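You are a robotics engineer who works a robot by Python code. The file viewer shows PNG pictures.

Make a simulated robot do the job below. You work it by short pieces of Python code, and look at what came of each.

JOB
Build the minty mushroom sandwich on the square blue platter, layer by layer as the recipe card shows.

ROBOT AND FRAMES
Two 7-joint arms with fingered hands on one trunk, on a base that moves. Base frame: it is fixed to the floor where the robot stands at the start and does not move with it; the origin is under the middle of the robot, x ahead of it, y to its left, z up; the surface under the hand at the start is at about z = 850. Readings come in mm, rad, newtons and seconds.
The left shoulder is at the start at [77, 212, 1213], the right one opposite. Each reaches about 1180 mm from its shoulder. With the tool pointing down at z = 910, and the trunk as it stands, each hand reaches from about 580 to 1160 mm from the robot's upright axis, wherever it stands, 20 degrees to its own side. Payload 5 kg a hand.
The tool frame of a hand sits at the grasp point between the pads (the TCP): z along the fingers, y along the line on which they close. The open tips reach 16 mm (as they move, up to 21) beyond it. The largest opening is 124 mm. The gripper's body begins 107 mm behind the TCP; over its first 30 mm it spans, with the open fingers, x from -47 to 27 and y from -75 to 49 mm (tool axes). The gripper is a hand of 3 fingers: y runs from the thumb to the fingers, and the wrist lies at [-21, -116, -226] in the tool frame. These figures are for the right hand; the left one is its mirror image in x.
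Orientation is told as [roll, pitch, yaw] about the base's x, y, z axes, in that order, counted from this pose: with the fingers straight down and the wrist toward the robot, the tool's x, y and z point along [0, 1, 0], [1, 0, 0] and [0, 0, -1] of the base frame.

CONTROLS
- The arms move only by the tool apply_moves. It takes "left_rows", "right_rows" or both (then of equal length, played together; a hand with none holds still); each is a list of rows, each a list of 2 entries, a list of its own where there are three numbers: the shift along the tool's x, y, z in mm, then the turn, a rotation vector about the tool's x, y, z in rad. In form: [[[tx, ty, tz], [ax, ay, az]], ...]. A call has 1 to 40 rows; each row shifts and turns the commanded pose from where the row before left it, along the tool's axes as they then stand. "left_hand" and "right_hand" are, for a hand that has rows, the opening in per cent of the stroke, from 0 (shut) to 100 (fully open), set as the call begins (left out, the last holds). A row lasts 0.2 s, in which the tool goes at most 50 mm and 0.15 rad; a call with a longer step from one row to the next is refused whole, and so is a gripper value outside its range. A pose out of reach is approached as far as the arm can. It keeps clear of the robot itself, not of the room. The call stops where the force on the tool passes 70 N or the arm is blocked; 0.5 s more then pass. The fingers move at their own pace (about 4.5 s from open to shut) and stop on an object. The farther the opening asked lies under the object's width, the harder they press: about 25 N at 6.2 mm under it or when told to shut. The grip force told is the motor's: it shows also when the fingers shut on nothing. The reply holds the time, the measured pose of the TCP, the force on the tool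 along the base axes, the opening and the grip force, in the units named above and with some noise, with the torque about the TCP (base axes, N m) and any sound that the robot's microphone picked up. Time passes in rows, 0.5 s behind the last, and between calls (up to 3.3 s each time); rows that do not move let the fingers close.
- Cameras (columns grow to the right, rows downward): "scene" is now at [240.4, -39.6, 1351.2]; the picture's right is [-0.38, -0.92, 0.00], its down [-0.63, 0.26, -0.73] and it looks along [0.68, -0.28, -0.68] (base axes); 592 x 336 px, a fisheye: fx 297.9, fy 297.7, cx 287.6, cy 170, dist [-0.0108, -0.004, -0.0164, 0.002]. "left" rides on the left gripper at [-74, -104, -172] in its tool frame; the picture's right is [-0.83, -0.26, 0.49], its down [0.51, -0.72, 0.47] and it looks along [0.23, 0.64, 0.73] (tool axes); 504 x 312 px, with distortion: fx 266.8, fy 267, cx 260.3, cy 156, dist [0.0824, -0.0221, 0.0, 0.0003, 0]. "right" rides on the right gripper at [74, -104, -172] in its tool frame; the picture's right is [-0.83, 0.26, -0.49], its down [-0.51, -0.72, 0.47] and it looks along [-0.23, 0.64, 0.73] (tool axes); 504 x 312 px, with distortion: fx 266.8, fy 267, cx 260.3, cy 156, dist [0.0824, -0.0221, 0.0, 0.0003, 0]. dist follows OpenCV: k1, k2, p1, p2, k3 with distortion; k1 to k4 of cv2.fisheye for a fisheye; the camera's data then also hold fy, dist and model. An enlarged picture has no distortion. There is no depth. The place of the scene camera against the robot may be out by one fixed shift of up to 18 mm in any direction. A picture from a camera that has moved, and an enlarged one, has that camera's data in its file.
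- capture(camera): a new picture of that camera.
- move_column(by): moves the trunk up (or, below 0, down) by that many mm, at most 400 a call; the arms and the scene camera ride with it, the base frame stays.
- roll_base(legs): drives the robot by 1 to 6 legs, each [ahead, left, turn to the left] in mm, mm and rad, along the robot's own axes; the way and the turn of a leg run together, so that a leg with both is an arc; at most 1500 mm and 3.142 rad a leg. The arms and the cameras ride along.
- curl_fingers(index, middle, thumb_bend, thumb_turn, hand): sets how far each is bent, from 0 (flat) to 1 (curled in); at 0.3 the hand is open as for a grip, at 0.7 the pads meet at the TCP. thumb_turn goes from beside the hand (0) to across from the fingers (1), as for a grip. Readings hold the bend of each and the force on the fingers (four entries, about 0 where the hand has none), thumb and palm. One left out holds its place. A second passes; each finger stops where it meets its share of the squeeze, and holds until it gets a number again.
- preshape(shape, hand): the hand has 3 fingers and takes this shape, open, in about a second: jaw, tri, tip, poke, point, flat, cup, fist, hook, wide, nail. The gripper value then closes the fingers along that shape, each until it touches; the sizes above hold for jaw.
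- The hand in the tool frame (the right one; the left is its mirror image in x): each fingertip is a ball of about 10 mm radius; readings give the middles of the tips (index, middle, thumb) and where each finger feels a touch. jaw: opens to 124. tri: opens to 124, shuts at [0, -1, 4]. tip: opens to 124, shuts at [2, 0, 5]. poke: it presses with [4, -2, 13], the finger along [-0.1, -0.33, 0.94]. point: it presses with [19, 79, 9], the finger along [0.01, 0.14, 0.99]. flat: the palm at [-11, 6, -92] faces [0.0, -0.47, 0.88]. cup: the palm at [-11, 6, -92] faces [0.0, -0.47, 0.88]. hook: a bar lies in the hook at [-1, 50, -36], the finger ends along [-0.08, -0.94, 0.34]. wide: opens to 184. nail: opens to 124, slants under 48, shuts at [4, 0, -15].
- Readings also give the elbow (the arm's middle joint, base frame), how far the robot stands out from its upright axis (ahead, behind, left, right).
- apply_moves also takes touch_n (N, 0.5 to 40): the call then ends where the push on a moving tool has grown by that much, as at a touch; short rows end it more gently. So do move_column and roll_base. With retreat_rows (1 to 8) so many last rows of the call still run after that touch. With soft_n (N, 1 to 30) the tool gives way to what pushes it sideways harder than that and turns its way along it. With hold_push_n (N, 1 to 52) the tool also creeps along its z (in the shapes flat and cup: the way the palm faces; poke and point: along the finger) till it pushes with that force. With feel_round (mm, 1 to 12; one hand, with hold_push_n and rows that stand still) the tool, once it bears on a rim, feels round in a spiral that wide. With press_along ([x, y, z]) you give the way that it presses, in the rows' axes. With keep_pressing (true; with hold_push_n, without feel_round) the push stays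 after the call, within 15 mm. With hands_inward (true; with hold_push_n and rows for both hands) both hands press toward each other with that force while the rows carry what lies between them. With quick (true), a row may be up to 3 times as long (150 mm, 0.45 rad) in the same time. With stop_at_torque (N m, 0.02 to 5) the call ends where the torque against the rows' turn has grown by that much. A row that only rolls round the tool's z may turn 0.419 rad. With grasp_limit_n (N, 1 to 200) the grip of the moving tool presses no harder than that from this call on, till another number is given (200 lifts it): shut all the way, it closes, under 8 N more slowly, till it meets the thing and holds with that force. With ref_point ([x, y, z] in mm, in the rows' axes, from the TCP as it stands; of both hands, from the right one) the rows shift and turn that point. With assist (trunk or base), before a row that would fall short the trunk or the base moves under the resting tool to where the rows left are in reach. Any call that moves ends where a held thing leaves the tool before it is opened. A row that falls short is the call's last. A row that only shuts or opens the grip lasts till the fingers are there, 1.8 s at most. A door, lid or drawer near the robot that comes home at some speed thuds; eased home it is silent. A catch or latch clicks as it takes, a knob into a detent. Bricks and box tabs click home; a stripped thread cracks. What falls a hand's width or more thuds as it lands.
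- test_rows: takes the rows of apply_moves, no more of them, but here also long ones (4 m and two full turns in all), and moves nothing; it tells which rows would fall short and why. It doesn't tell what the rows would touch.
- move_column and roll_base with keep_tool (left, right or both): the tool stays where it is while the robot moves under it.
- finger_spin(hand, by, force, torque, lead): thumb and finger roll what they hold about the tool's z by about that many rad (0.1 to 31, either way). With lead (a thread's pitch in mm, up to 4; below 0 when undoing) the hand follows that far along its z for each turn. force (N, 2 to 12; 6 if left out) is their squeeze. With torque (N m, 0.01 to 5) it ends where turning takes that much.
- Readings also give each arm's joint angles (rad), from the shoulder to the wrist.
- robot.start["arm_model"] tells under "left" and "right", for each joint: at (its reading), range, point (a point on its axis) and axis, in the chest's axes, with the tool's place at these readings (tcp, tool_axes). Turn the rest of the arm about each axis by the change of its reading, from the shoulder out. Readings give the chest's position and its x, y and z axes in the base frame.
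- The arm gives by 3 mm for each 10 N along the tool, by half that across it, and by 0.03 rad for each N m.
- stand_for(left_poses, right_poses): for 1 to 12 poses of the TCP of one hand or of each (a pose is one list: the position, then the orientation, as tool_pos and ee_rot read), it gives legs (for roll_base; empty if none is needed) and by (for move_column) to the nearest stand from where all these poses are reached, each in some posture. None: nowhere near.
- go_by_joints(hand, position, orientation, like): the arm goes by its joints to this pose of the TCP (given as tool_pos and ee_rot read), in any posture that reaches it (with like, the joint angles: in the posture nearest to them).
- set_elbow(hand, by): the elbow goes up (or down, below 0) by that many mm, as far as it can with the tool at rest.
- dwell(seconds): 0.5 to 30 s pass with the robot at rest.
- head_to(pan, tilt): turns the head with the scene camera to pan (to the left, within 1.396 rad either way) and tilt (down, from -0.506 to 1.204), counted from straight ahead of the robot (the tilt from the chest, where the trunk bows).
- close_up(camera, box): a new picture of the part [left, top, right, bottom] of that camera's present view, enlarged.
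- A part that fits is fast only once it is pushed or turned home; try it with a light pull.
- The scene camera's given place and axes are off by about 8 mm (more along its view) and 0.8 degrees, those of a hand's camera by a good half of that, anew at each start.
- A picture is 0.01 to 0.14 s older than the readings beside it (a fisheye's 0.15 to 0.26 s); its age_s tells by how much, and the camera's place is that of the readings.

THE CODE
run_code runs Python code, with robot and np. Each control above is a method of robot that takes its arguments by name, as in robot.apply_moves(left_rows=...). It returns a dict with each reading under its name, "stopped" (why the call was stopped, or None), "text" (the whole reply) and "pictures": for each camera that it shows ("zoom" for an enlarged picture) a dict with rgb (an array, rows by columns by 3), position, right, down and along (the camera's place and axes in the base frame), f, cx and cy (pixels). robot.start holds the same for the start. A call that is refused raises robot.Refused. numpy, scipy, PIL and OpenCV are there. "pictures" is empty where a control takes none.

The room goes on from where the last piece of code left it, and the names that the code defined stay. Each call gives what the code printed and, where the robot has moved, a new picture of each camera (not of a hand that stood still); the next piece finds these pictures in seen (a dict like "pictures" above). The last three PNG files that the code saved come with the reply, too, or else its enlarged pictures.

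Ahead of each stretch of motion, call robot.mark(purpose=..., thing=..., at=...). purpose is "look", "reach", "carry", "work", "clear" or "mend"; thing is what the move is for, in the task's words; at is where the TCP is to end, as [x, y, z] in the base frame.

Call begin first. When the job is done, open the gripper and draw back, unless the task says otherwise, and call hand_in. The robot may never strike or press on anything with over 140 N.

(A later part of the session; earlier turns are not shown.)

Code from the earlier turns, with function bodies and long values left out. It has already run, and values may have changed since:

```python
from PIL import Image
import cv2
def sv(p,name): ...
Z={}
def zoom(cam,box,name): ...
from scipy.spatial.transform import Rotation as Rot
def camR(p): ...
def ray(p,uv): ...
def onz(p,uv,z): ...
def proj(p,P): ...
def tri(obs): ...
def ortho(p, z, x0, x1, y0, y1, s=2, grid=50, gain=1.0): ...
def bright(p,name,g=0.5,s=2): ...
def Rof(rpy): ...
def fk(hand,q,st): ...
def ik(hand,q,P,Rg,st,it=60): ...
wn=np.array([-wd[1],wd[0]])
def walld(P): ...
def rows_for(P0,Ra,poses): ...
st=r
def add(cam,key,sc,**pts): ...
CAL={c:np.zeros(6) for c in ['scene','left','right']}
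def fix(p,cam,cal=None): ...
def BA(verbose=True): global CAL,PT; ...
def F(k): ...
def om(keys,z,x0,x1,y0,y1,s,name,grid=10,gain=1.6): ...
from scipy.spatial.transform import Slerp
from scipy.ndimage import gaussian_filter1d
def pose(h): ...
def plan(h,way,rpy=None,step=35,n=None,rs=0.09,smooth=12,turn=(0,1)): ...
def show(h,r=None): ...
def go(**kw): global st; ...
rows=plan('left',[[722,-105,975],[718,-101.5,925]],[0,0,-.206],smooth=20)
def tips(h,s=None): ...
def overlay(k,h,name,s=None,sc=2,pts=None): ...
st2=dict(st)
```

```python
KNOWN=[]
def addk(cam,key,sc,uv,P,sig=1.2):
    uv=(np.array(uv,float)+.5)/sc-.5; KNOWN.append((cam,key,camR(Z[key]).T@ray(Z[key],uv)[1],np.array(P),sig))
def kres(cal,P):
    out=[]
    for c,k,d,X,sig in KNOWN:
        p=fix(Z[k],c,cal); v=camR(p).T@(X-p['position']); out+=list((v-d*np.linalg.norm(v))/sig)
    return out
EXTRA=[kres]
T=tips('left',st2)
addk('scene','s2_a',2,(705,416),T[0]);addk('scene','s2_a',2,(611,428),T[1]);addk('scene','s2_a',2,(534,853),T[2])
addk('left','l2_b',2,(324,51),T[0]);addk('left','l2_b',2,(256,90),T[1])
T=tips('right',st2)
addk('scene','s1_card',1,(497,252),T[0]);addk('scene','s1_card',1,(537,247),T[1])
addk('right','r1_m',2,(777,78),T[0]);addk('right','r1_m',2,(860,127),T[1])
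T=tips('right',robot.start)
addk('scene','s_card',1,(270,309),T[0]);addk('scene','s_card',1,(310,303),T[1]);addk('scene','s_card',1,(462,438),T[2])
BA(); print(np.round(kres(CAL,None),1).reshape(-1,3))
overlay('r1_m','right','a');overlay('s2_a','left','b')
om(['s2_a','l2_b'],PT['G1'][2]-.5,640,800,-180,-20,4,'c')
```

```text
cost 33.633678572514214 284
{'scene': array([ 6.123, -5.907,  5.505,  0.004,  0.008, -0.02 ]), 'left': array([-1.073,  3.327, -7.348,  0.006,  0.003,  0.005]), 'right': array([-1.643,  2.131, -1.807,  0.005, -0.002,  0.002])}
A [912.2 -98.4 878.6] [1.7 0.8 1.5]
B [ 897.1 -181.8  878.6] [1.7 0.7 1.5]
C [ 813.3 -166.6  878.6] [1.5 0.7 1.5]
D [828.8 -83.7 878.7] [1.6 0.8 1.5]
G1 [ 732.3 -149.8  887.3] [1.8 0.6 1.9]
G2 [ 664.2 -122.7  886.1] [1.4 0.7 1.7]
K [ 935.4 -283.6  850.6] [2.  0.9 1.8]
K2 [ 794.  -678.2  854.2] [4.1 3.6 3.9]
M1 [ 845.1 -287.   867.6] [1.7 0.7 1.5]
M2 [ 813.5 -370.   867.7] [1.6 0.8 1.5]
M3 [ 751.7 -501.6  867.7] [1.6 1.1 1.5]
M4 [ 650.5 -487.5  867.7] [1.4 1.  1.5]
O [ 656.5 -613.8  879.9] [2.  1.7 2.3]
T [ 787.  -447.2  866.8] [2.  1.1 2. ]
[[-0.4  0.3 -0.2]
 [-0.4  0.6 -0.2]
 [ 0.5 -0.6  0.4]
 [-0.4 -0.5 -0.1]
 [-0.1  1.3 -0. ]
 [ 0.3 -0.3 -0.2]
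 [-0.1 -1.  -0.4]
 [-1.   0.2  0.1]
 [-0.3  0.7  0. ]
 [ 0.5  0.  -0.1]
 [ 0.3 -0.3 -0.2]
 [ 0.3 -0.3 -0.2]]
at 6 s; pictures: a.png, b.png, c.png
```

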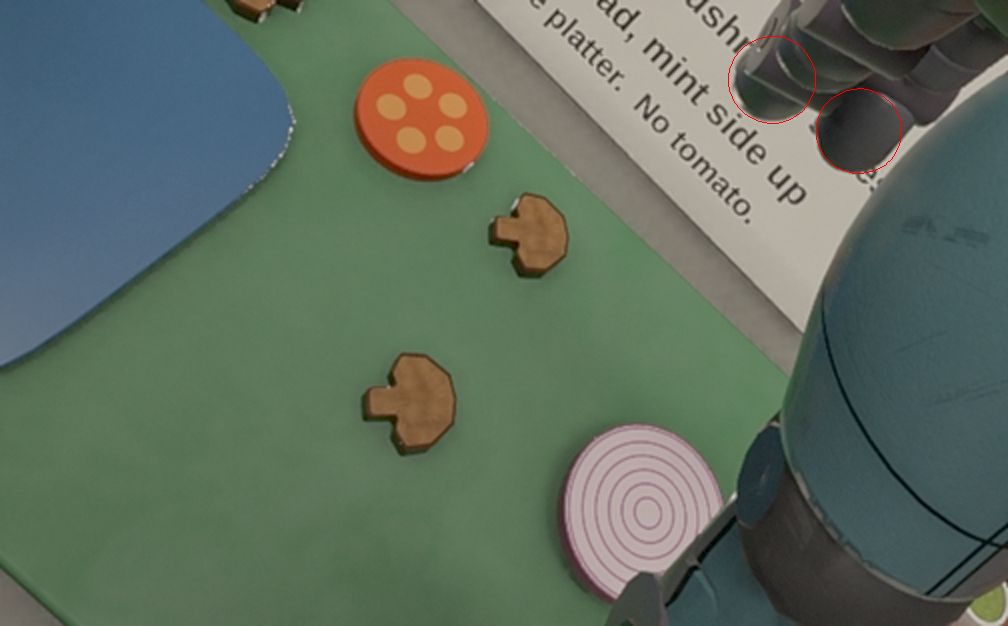

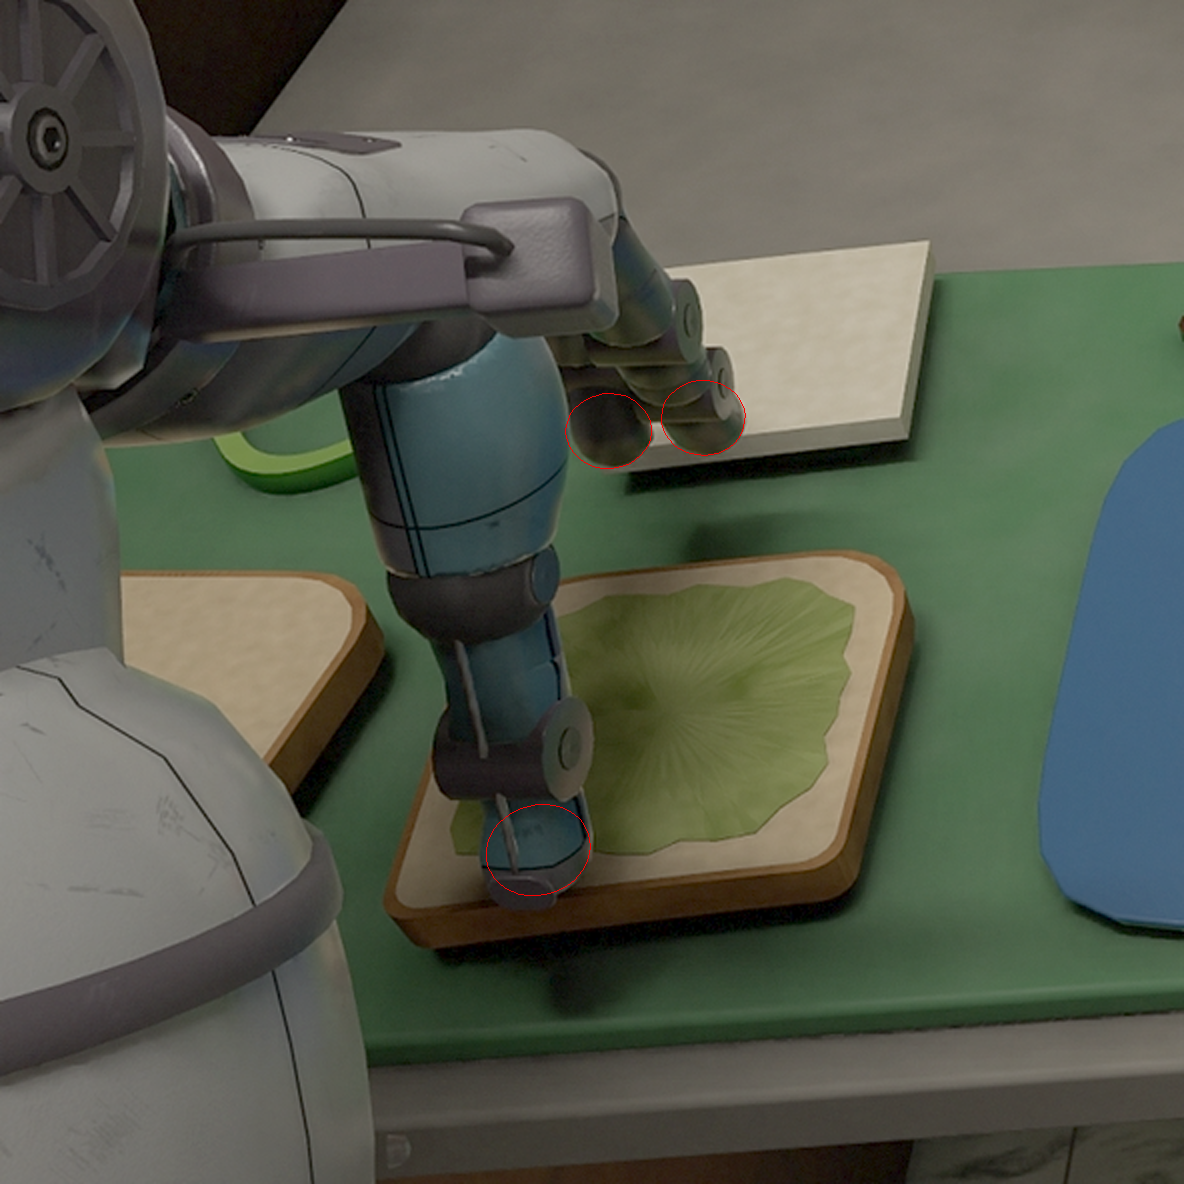

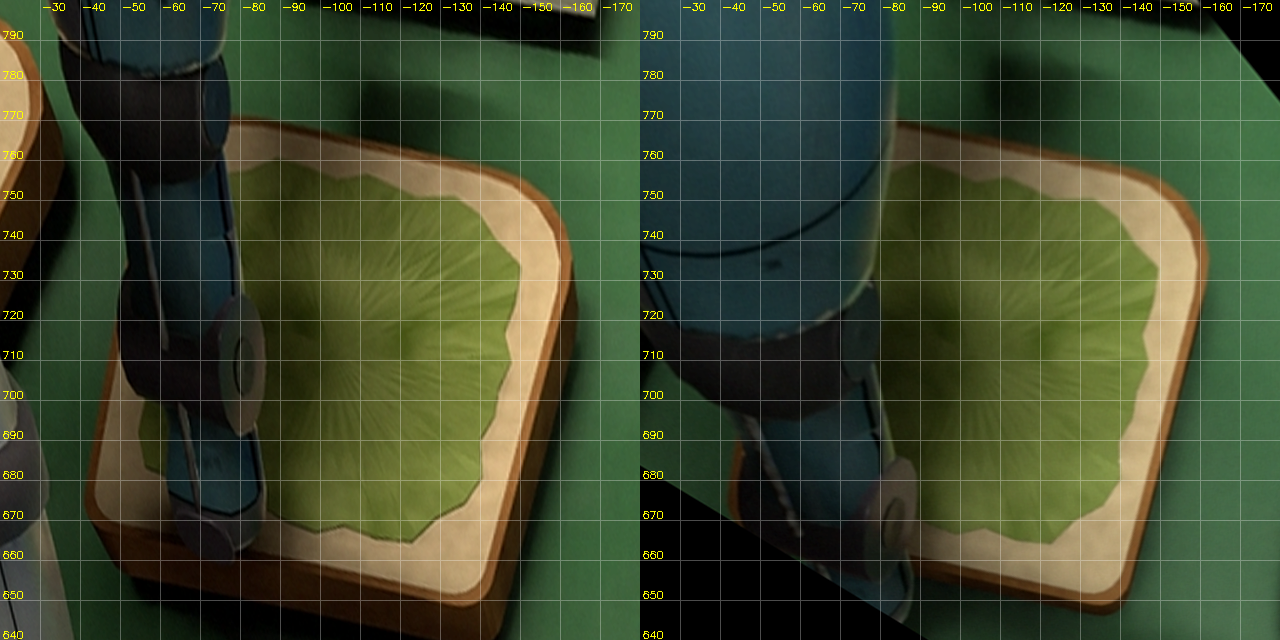

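```python
robot.mark(purpose='reach',thing='bread, mint side up',at=[712.5,-102.5,884])
go(left_rows=plan('left',[[712.8,-102.5,905],[712.5,-102.5,884]],[0,0,-.203],n=6,smooth=4),touch_n=5); show('left')
st3=dict(st)
zoom('left',[170,130,400,312],'l3_b'); zoom('scene',[90,150,200,250],'s3_a')
overlay('l3_b','left','a');overlay('s3_a','left','b')
```

```text
t 7.8 stopped None
  tool_pos [714.1, -101.8, 885.1]
  ee_rot [0.001, -0.002, -0.201]
  force [-0.2, -0.2, 0.4]
  gripper_width 123.6
  grasp_force 0.0
  finger forces [0.0, 0.0, 0.0, 0.0, 0.0, 0.0]
  fingertips [[-8.5, 71.0, 4.0], [15.7, 70.9, 5.2], [-0.5, -72.2, 1.8]]
  joint angles [0.993, 0.234, -0.347, 2.044, 0.284, -1.763, 0.284]
  elbow [323.9, 118.7, 814.9]
  >> left joints allow a turn about the tool's z of: [3.84, -1.396]
at 8 s; pictures: scene, left, s3_a.png, a.png, b.png
```

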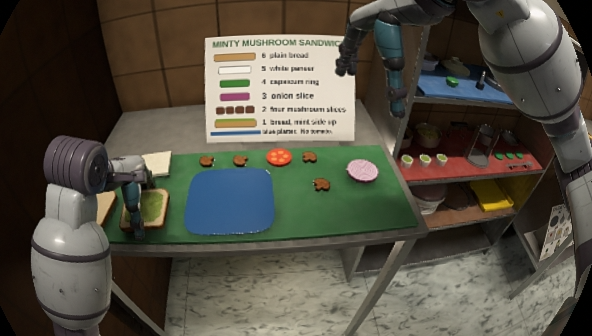

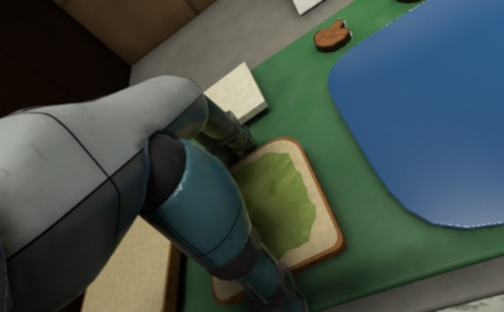

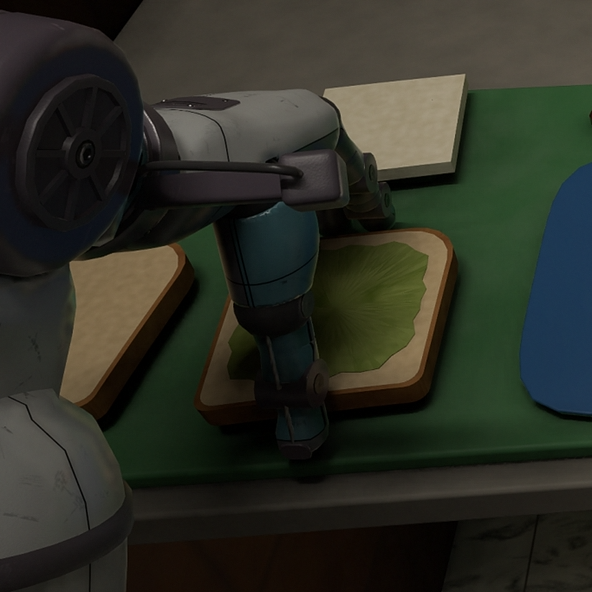

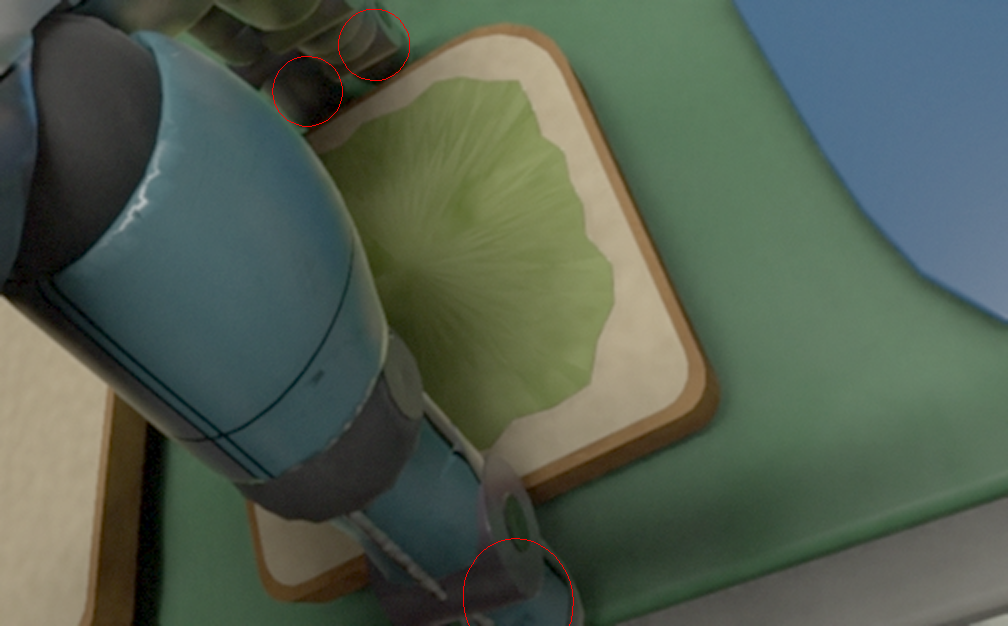

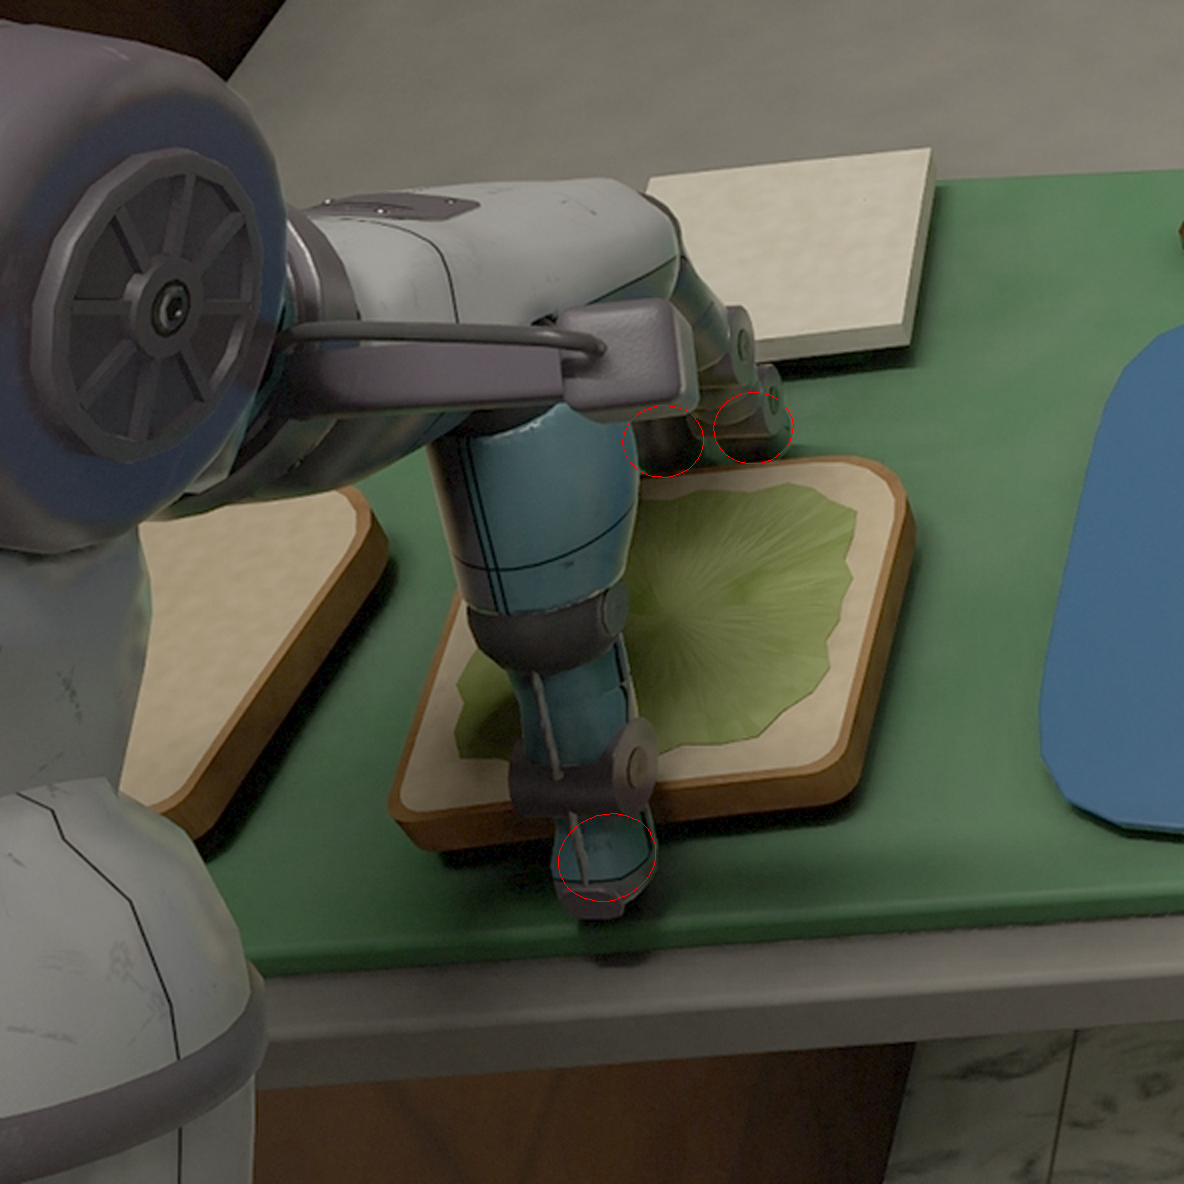

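```python
add('left','l3_b',2,G1=(519,80),G2=(590,383))
add('scene','s3_a',2,B=(931,148),C=(903,322),A=(650,178),G1=(857,511),G2=(758,737))
T=tips('left',st3); addk('scene','s3_a',2,(755,428),T[0]); addk('scene','s3_a',2,(604,860),T[2])
BA()
w=[onz(F('l0'),uv,850) for uv in [(278.5,103),(284,175),(291,250)]]+[onz(F('l_l'),uv,850) for uv in [(84,5),(91,120),(97,200)]]
w=np.array(w); print(w[:,:2]@wn); wc=float(np.mean(w[:,:2]@wn))
pts=fk('left',st['left_joint angles'],st)[2]; print(pts.round(0),walld(pts).round(0))
p=zoom('scene',[0,100,200,336],'s3_w'); bright(p,'a.png',.5,2)
om(['s3_a','l3_b'],PT['G1'][2]-1,640,800,-180,-20,4,'c')
```

```text
cost 38.73671912712069 317
{'scene': array([ 5.478, -5.462,  5.52 ,  0.005,  0.008, -0.02 ]), 'left': array([-0.482,  3.16 , -8.184,  0.005,  0.001,  0.006]), 'right': array([-1.597,  2.206, -2.348,  0.005, -0.002,  0.002])}
A [911.5 -98.1 879.4] [1.7 0.8 1.4]
B [ 896.5 -181.6  879.5] [1.7 0.7 1.4]
C [ 812.9 -166.5  879.5] [1.5 0.6 1.4]
D [828.2 -83.6 879.5] [1.6 0.8 1.4]
G1 [ 732.4 -149.7  887.3] [1.7 0.6 1.8]
G2 [ 664.  -122.6  886.5] [1.3 0.6 1.6]
K [ 934.9 -283.5  851.2] [2.  0.8 1.7]
K2 [ 793.6 -678.   854.7] [4.1 3.6 3.8]
M1 [ 844.7 -286.9  868.1] [1.6 0.7 1.5]
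M2 [ 813.1 -369.8  868.2] [1.6 0.8 1.5]
M3 [ 751.4 -501.3  868.1] [1.6 1.1 1.5]
M4 [ 650.2 -487.1  868.2] [1.4 1.  1.5]
O [ 656.2 -613.5  880.2] [1.9 1.7 2.3]
T [ 786.6 -446.9  867.3] [2.  1.1 2. ]
[341.162 343.689 343.539 341.292 345.578 346.687]
[[  77.  -67. 1212.]
 [  77.   16. 1212.]
 [ 142.   50. 1089.]
 [ 325.  116.  814.]
 [ 434.   62.  894.]
 [ 604.  -58. 1110.]
 [ 637.  -64. 1066.]] [387. 307. 257. 142. 164. 232. 230.]
at 8 s; pictures: s3_w.png, a.png, c.png
```

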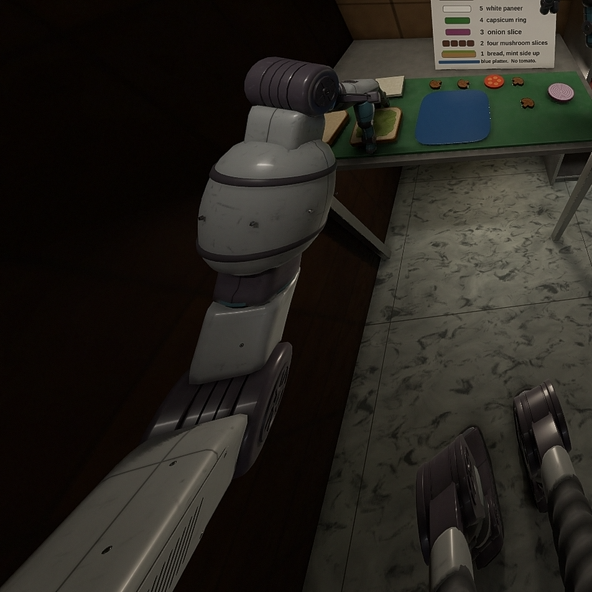

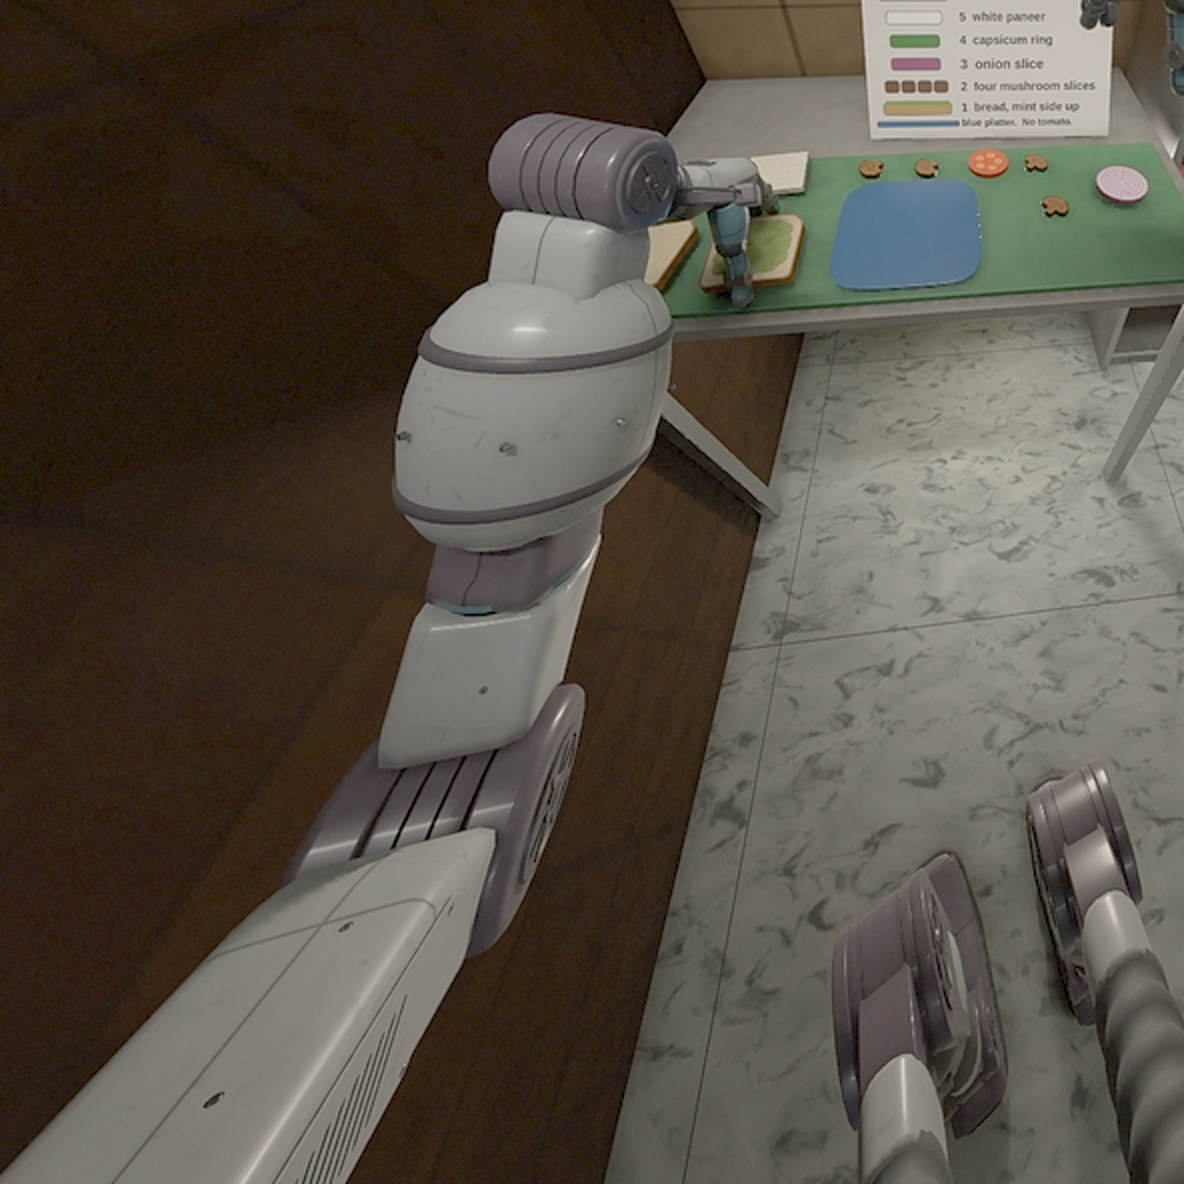

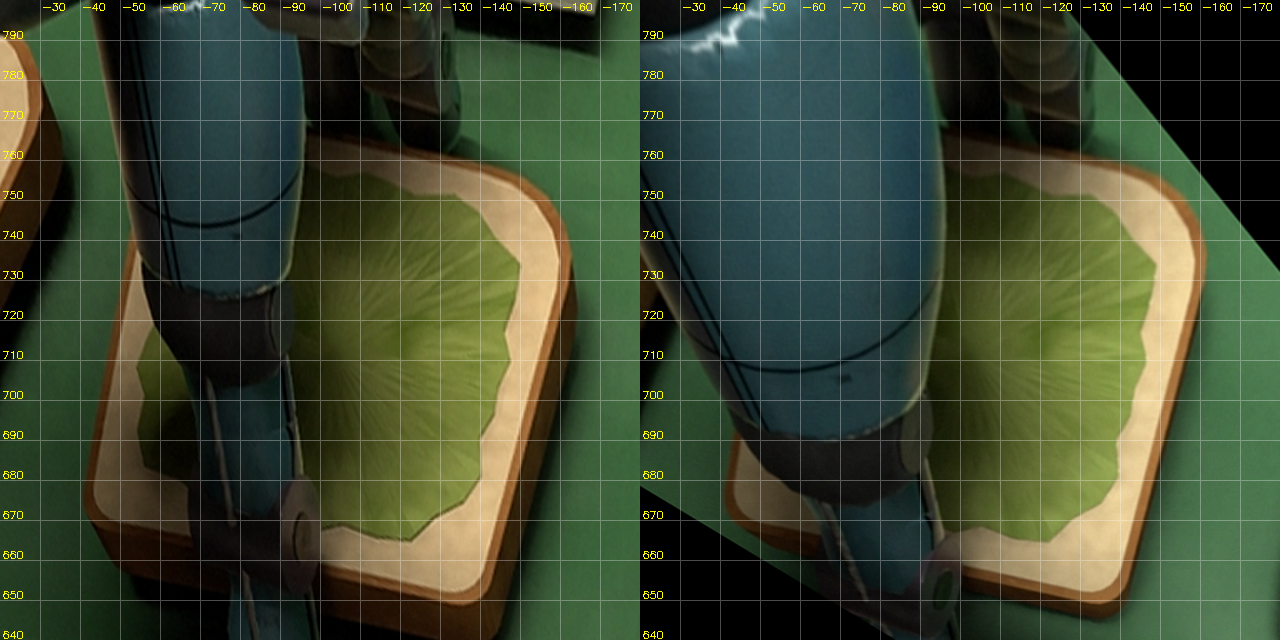

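```python
go(left_rows=plan('left',[[712.2,-101.8,884]],None,n=1),left_hand=0,grasp_limit_n=5); show('left'); print(walld(st['left_elbow']))
```

```text
t 8.5 stopped None
  tool_pos [711.9, -101.0, 883.3]
  ee_rot [-0.001, -0.002, -0.202]
  force [0.1, -0.1, -0.1]
  gripper_width 111.2
  grasp_force 0.0
  finger forces [0.0, 0.0, 0.0, 0.0, 0.0, 0.0]
  fingertips [[-8.0, 64.3, 4.7], [15.2, 65.5, 5.4], [0.3, -66.0, 3.4]]
  joint angles [0.99, 0.236, -0.346, 2.047, 0.286, -1.761, 0.284]
  elbow [323.5, 118.5, 815.2]
  >> left joints allow a turn about the tool's z of: [3.84, -1.396]
140.55302883531783
at 9 s; pictures: scene, left
```

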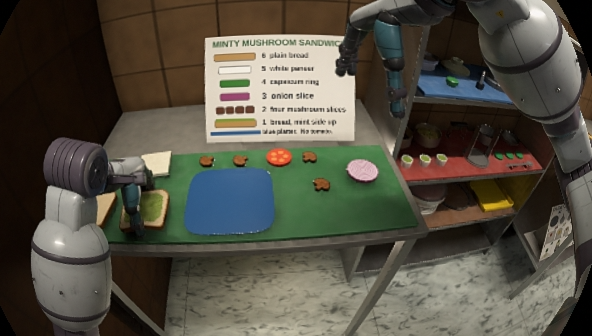

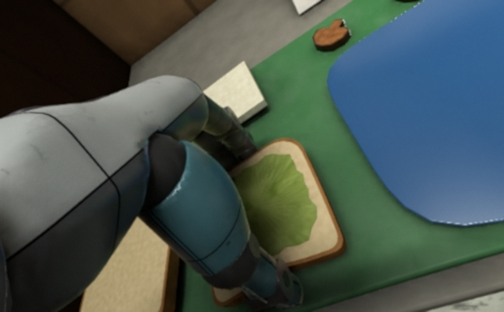

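```python
def dw(s=.5):
    global st
    r=robot.dwell(seconds=s); st={**st,**r}; return r
dw(); show('left')
zoom('left',[170,130,400,312],'l4_b'); overlay('l4_b','left','a')
om(['s_plate','r_m','l2'],872,560,830,-420,-160,2,'b',20)
```

```text
t 10.8 stopped None
  tool_pos [711.8, -101.1, 883.7]
  ee_rot [-0.001, -0.004, -0.202]
  force [1.4, -0.1, 0.8]
  gripper_width 63.6
  grasp_force 5.2
  finger forces [0.9, 0.6, 0.0, 0.0, 0.6, 0.0]
  fingertips [[-9.1, 40.1, 5.1], [14.8, 41.8, 5.1], [-0.3, -42.7, 2.7]]
  joint angles [0.99, 0.236, -0.346, 2.047, 0.286, -1.761, 0.284]
  elbow [323.5, 118.5, 815.2]
  >> left_mean force: [0.65, 0.05, 0.55]
  >> left_touch: [[-8.2, 32.6, 11.1], [16.0, 34.7, 10.2], [0.0, -36.8, 9.7]]
  >> right_mean force: [0.17, 0.12, 0.45]
at 11 s; pictures: scene, left, l4_b.png, a.png, b.png
```

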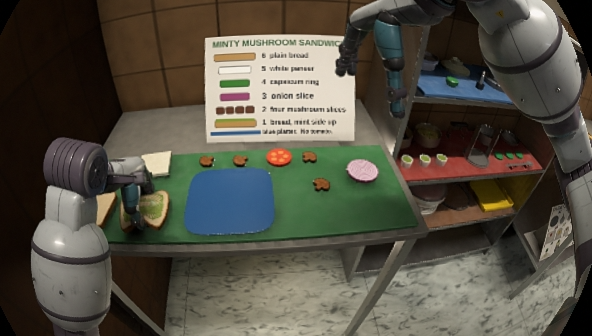

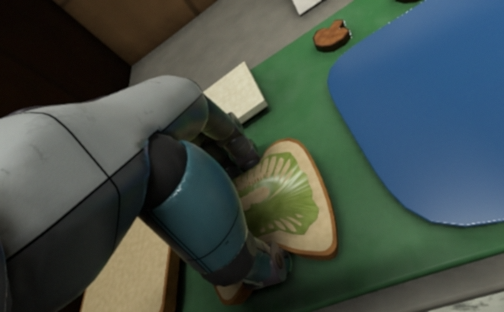

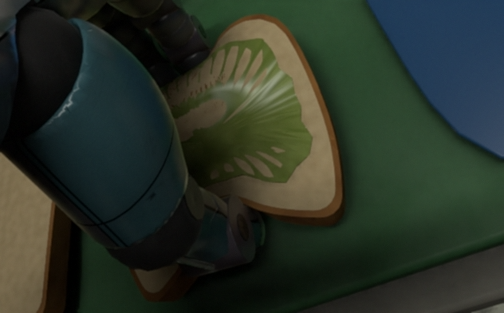

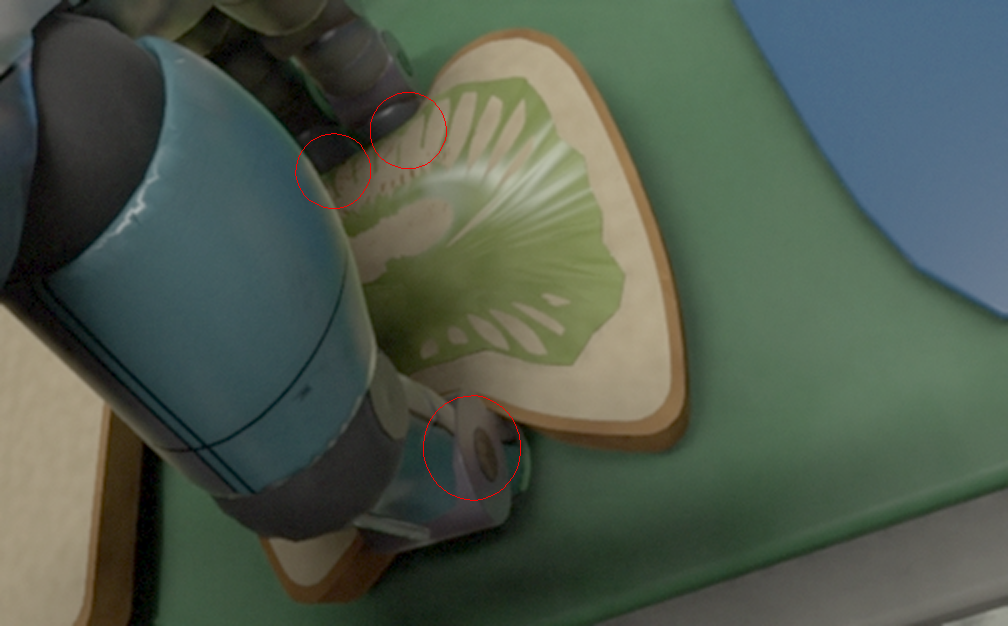

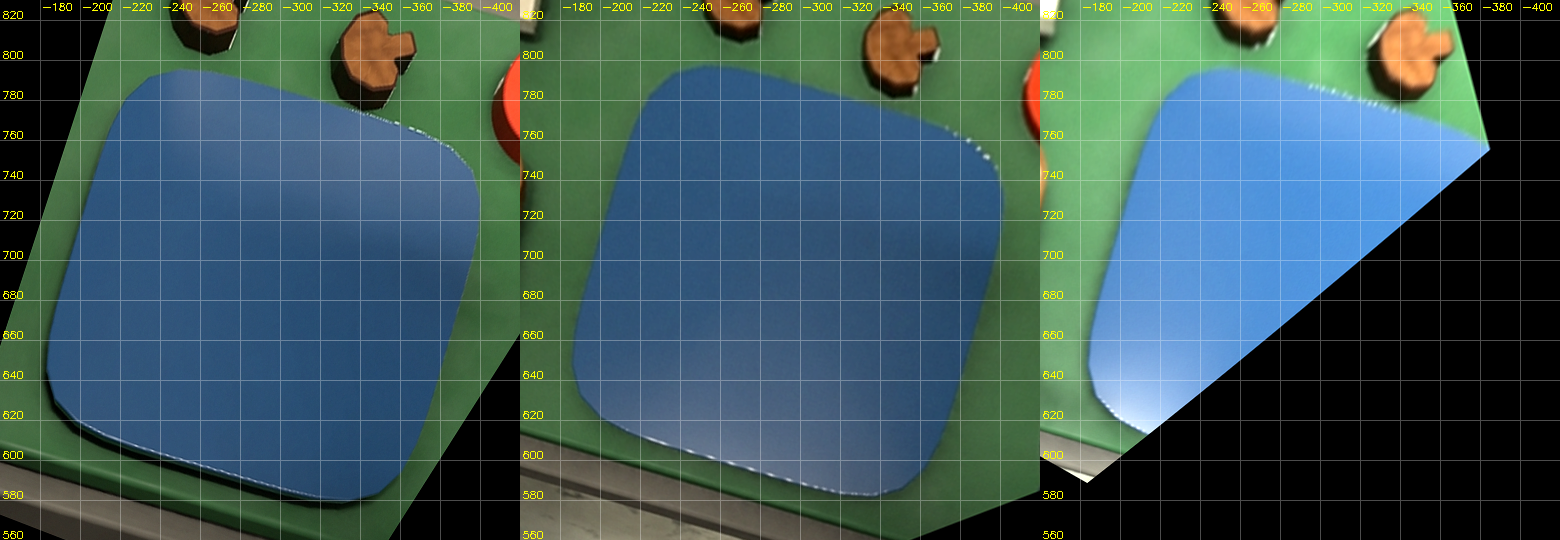

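```python
zoom('scene',[100,165,190,245],'s4_a'); bright(Z['s4_a'],'c.png',.6,1.5)
robot.mark(purpose='mend',thing='bread, mint side up (ease the grip)',at=[712,-101,884])
Z0=[[[0,0,0],[0,0,0]]]
go(left_rows=Z0,left_hand=79); show('left')
zoom('left',[170,130,400,312],'l5_b'); overlay('l5_b','left','a')
zoom('scene',[100,165,190,245],'s5_a'); bright(Z['s5_a'],'b.png',.6,1.5)
```

```text
t 12.1 stopped None
  tool_pos [711.8, -101.0, 883.3]
  ee_rot [-0.001, -0.002, -0.202]
  force [0.0, -0.1, -0.6]
  gripper_width 97.8
  grasp_force 0.1
  finger forces [0.1, 0.1, 0.1, 0.0, 0.1, 0.1]
  fingertips [[-8.6, 59.8, 3.8], [14.7, 59.5, 5.5], [0.2, -60.4, 3.8]]
  joint angles [0.99, 0.236, -0.346, 2.046, 0.286, -1.761, 0.284]
  elbow [323.5, 118.5, 815.2]
  >> left_mean force: [0.79, -0.35, 0.8]
  >> right_mean force: [0.03, -0.11, 0.12]
  >> left joints allow a turn about the tool's z of: [3.84, -1.396]
at 12 s; pictures: scene, left, a.png, s5_a.png, b.png
```

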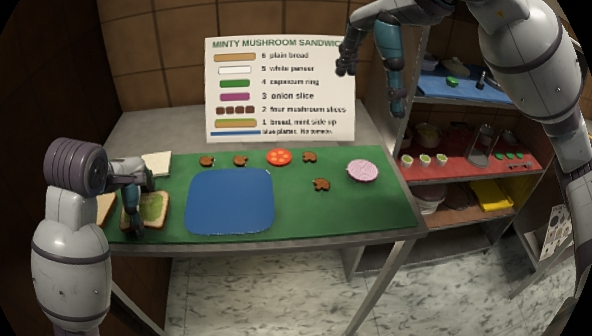

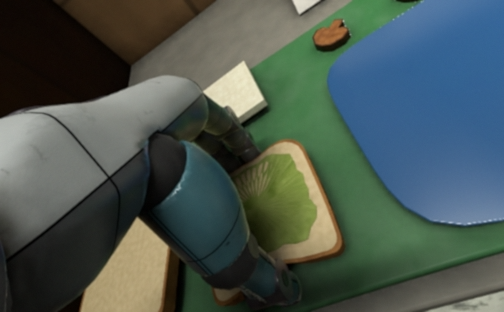

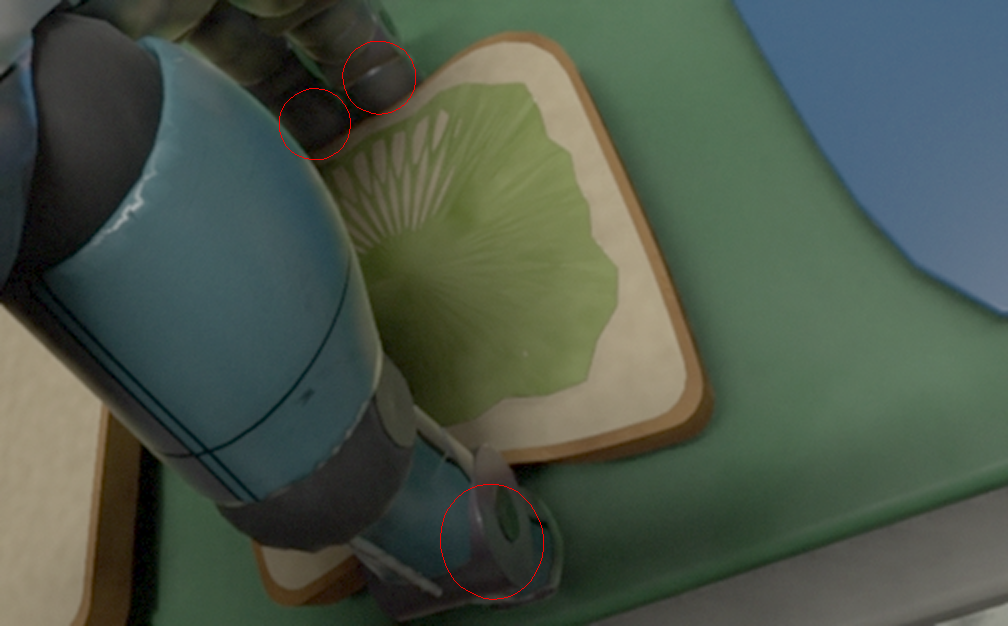

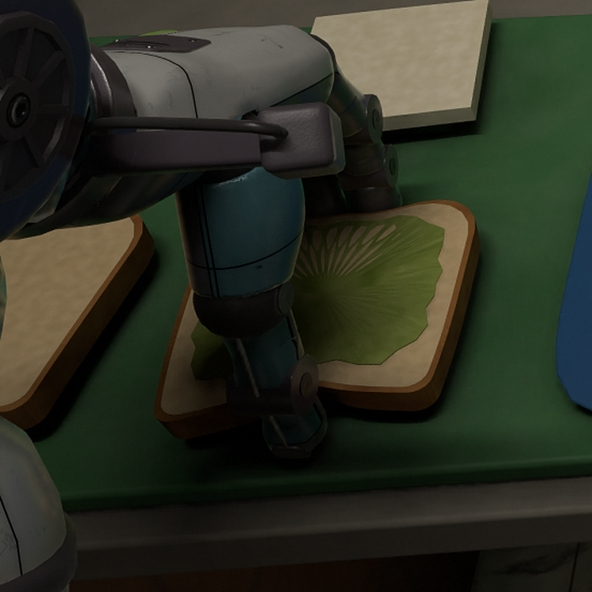

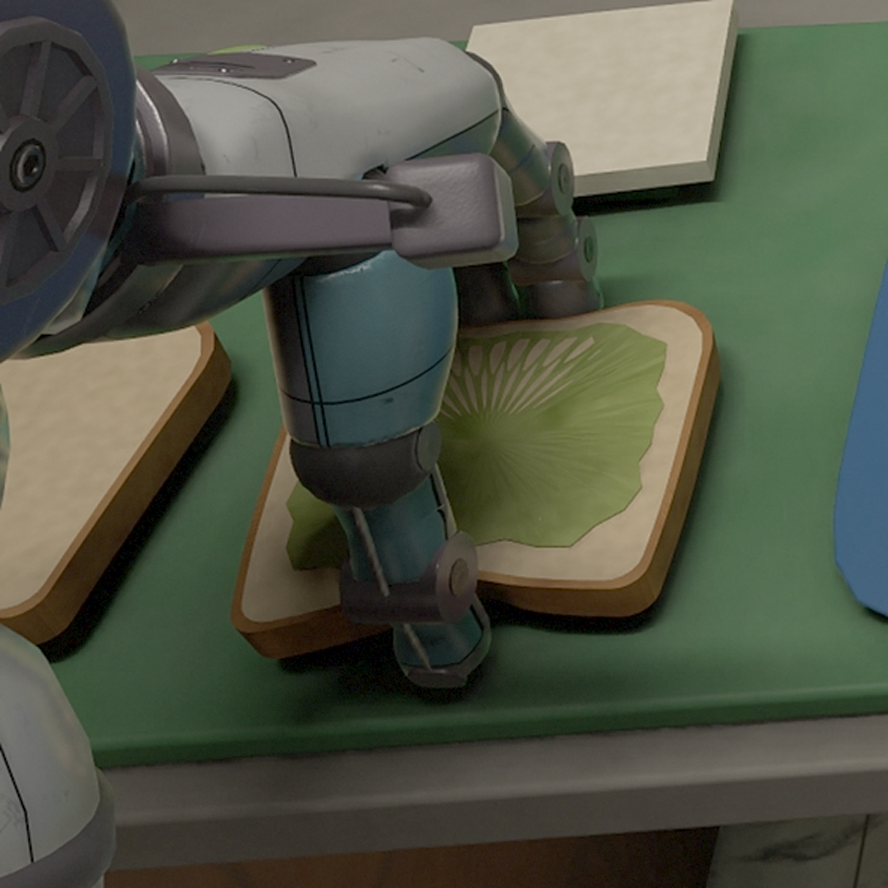

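```python
dw(); show('left')
zoom('left',[170,130,400,312],'l6_b'); overlay('l6_b','left','a')
zoom('scene',[100,165,190,245],'s6_a'); bright(Z['s6_a'],'b.png',.6,1.5); bright(Z['s4_a'],'c.png',.6,1.5); overlay('l6_b','left','a')
```

```text
t 12.6 stopped None
  tool_pos [711.9, -101.0, 883.4]
  ee_rot [-0.001, -0.002, -0.202]
  force [-1.1, 0.5, -0.1]
  gripper_width 98.0
  grasp_force 0.0
  finger forces [0.1, 0.0, 0.0, 0.1, 0.1, 0.1]
  fingertips [[-8.6, 59.8, 3.8], [14.7, 59.5, 5.5], [0.2, -60.4, 3.8]]
  joint angles [0.99, 0.236, -0.346, 2.047, 0.286, -1.761, 0.284]
  elbow [323.5, 118.5, 815.2]
  >> left_mean force: [-0.37, -0.08, -0.04]
  >> right_mean force: [0.16, 0.07, 0.22]
at 13 s; pictures: scene, b.png, c.png, a.png
```

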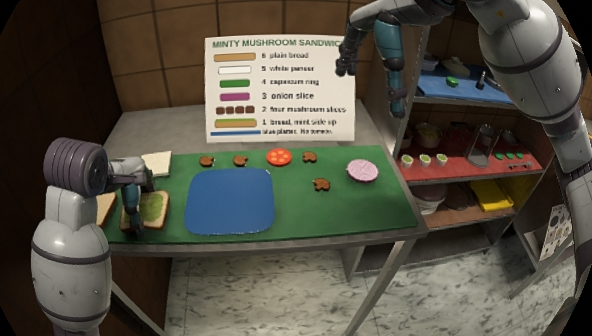

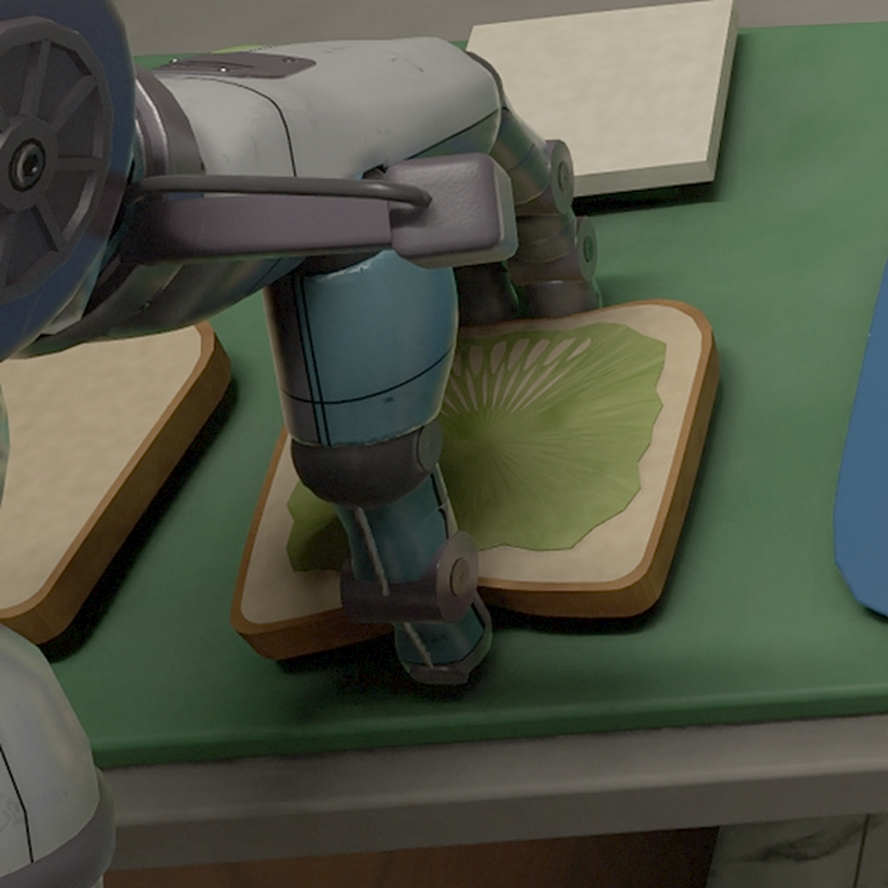

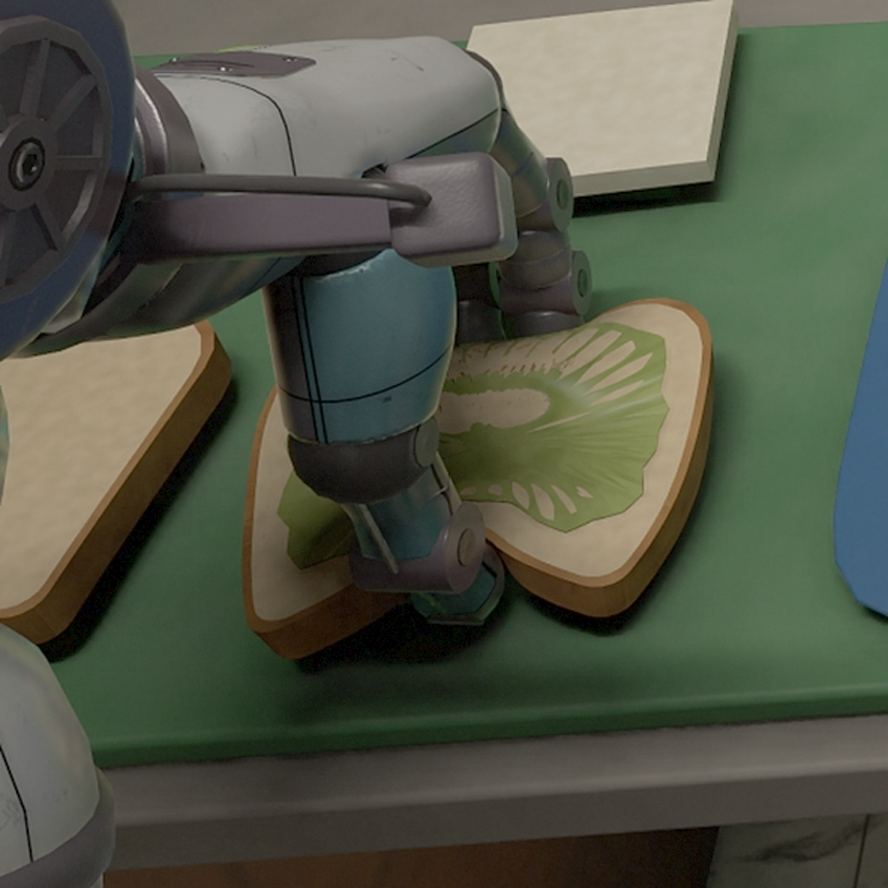

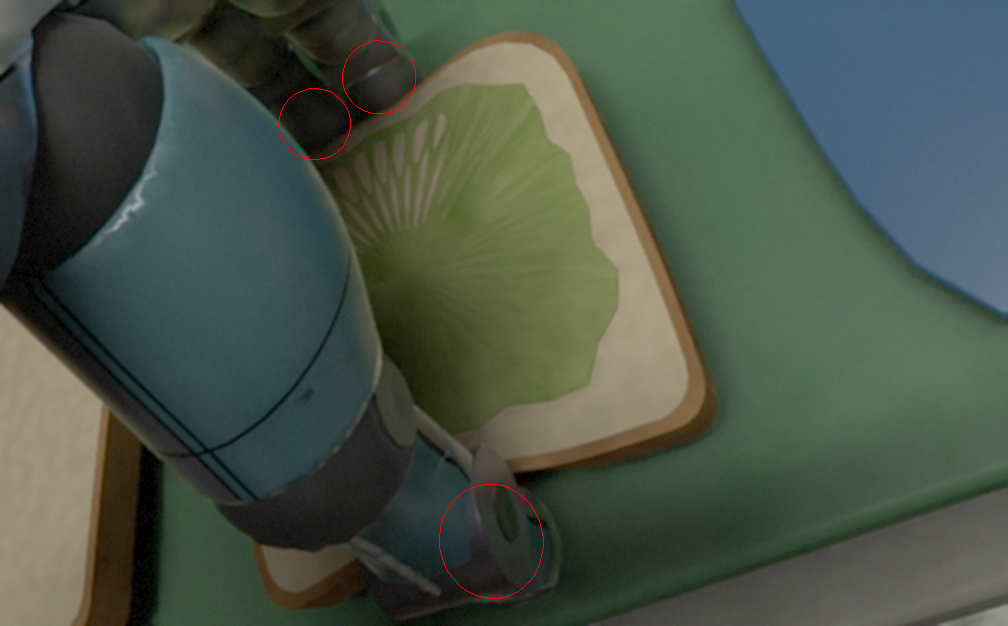

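```python
dw(2); show('left')
zoom('left',[170,130,400,312],'l6_b')
zoom('scene',[100,165,190,245],'s6_a'); bright(Z['s6_a'],'b.png',.6,1.5); overlay('l6_b','left','a')
om(['s6_a','l6_b'],885.5,640,800,-180,-20,4,'c')
```

```text
t 14.6 stopped None
  tool_pos [711.9, -101.0, 883.4]
  ee_rot [-0.001, -0.002, -0.202]
  force [0.0, 0.4, 0.5]
  gripper_width 98.0
  grasp_force 0.1
  finger forces [0.1, 0.1, 0.0, 0.0, 0.1, 0.0]
  fingertips [[-8.6, 59.8, 3.8], [14.7, 59.5, 5.5], [0.2, -60.4, 3.8]]
  joint angles [0.99, 0.236, -0.346, 2.047, 0.286, -1.761, 0.284]
  elbow [323.5, 118.5, 815.2]
  >> left_mean force: [-0.09, -0.06, 0.05]
  >> right_mean force: [-0.17, 0.02, -0.12]
at 15 s; pictures: scene, b.png, a.png, c.png
```

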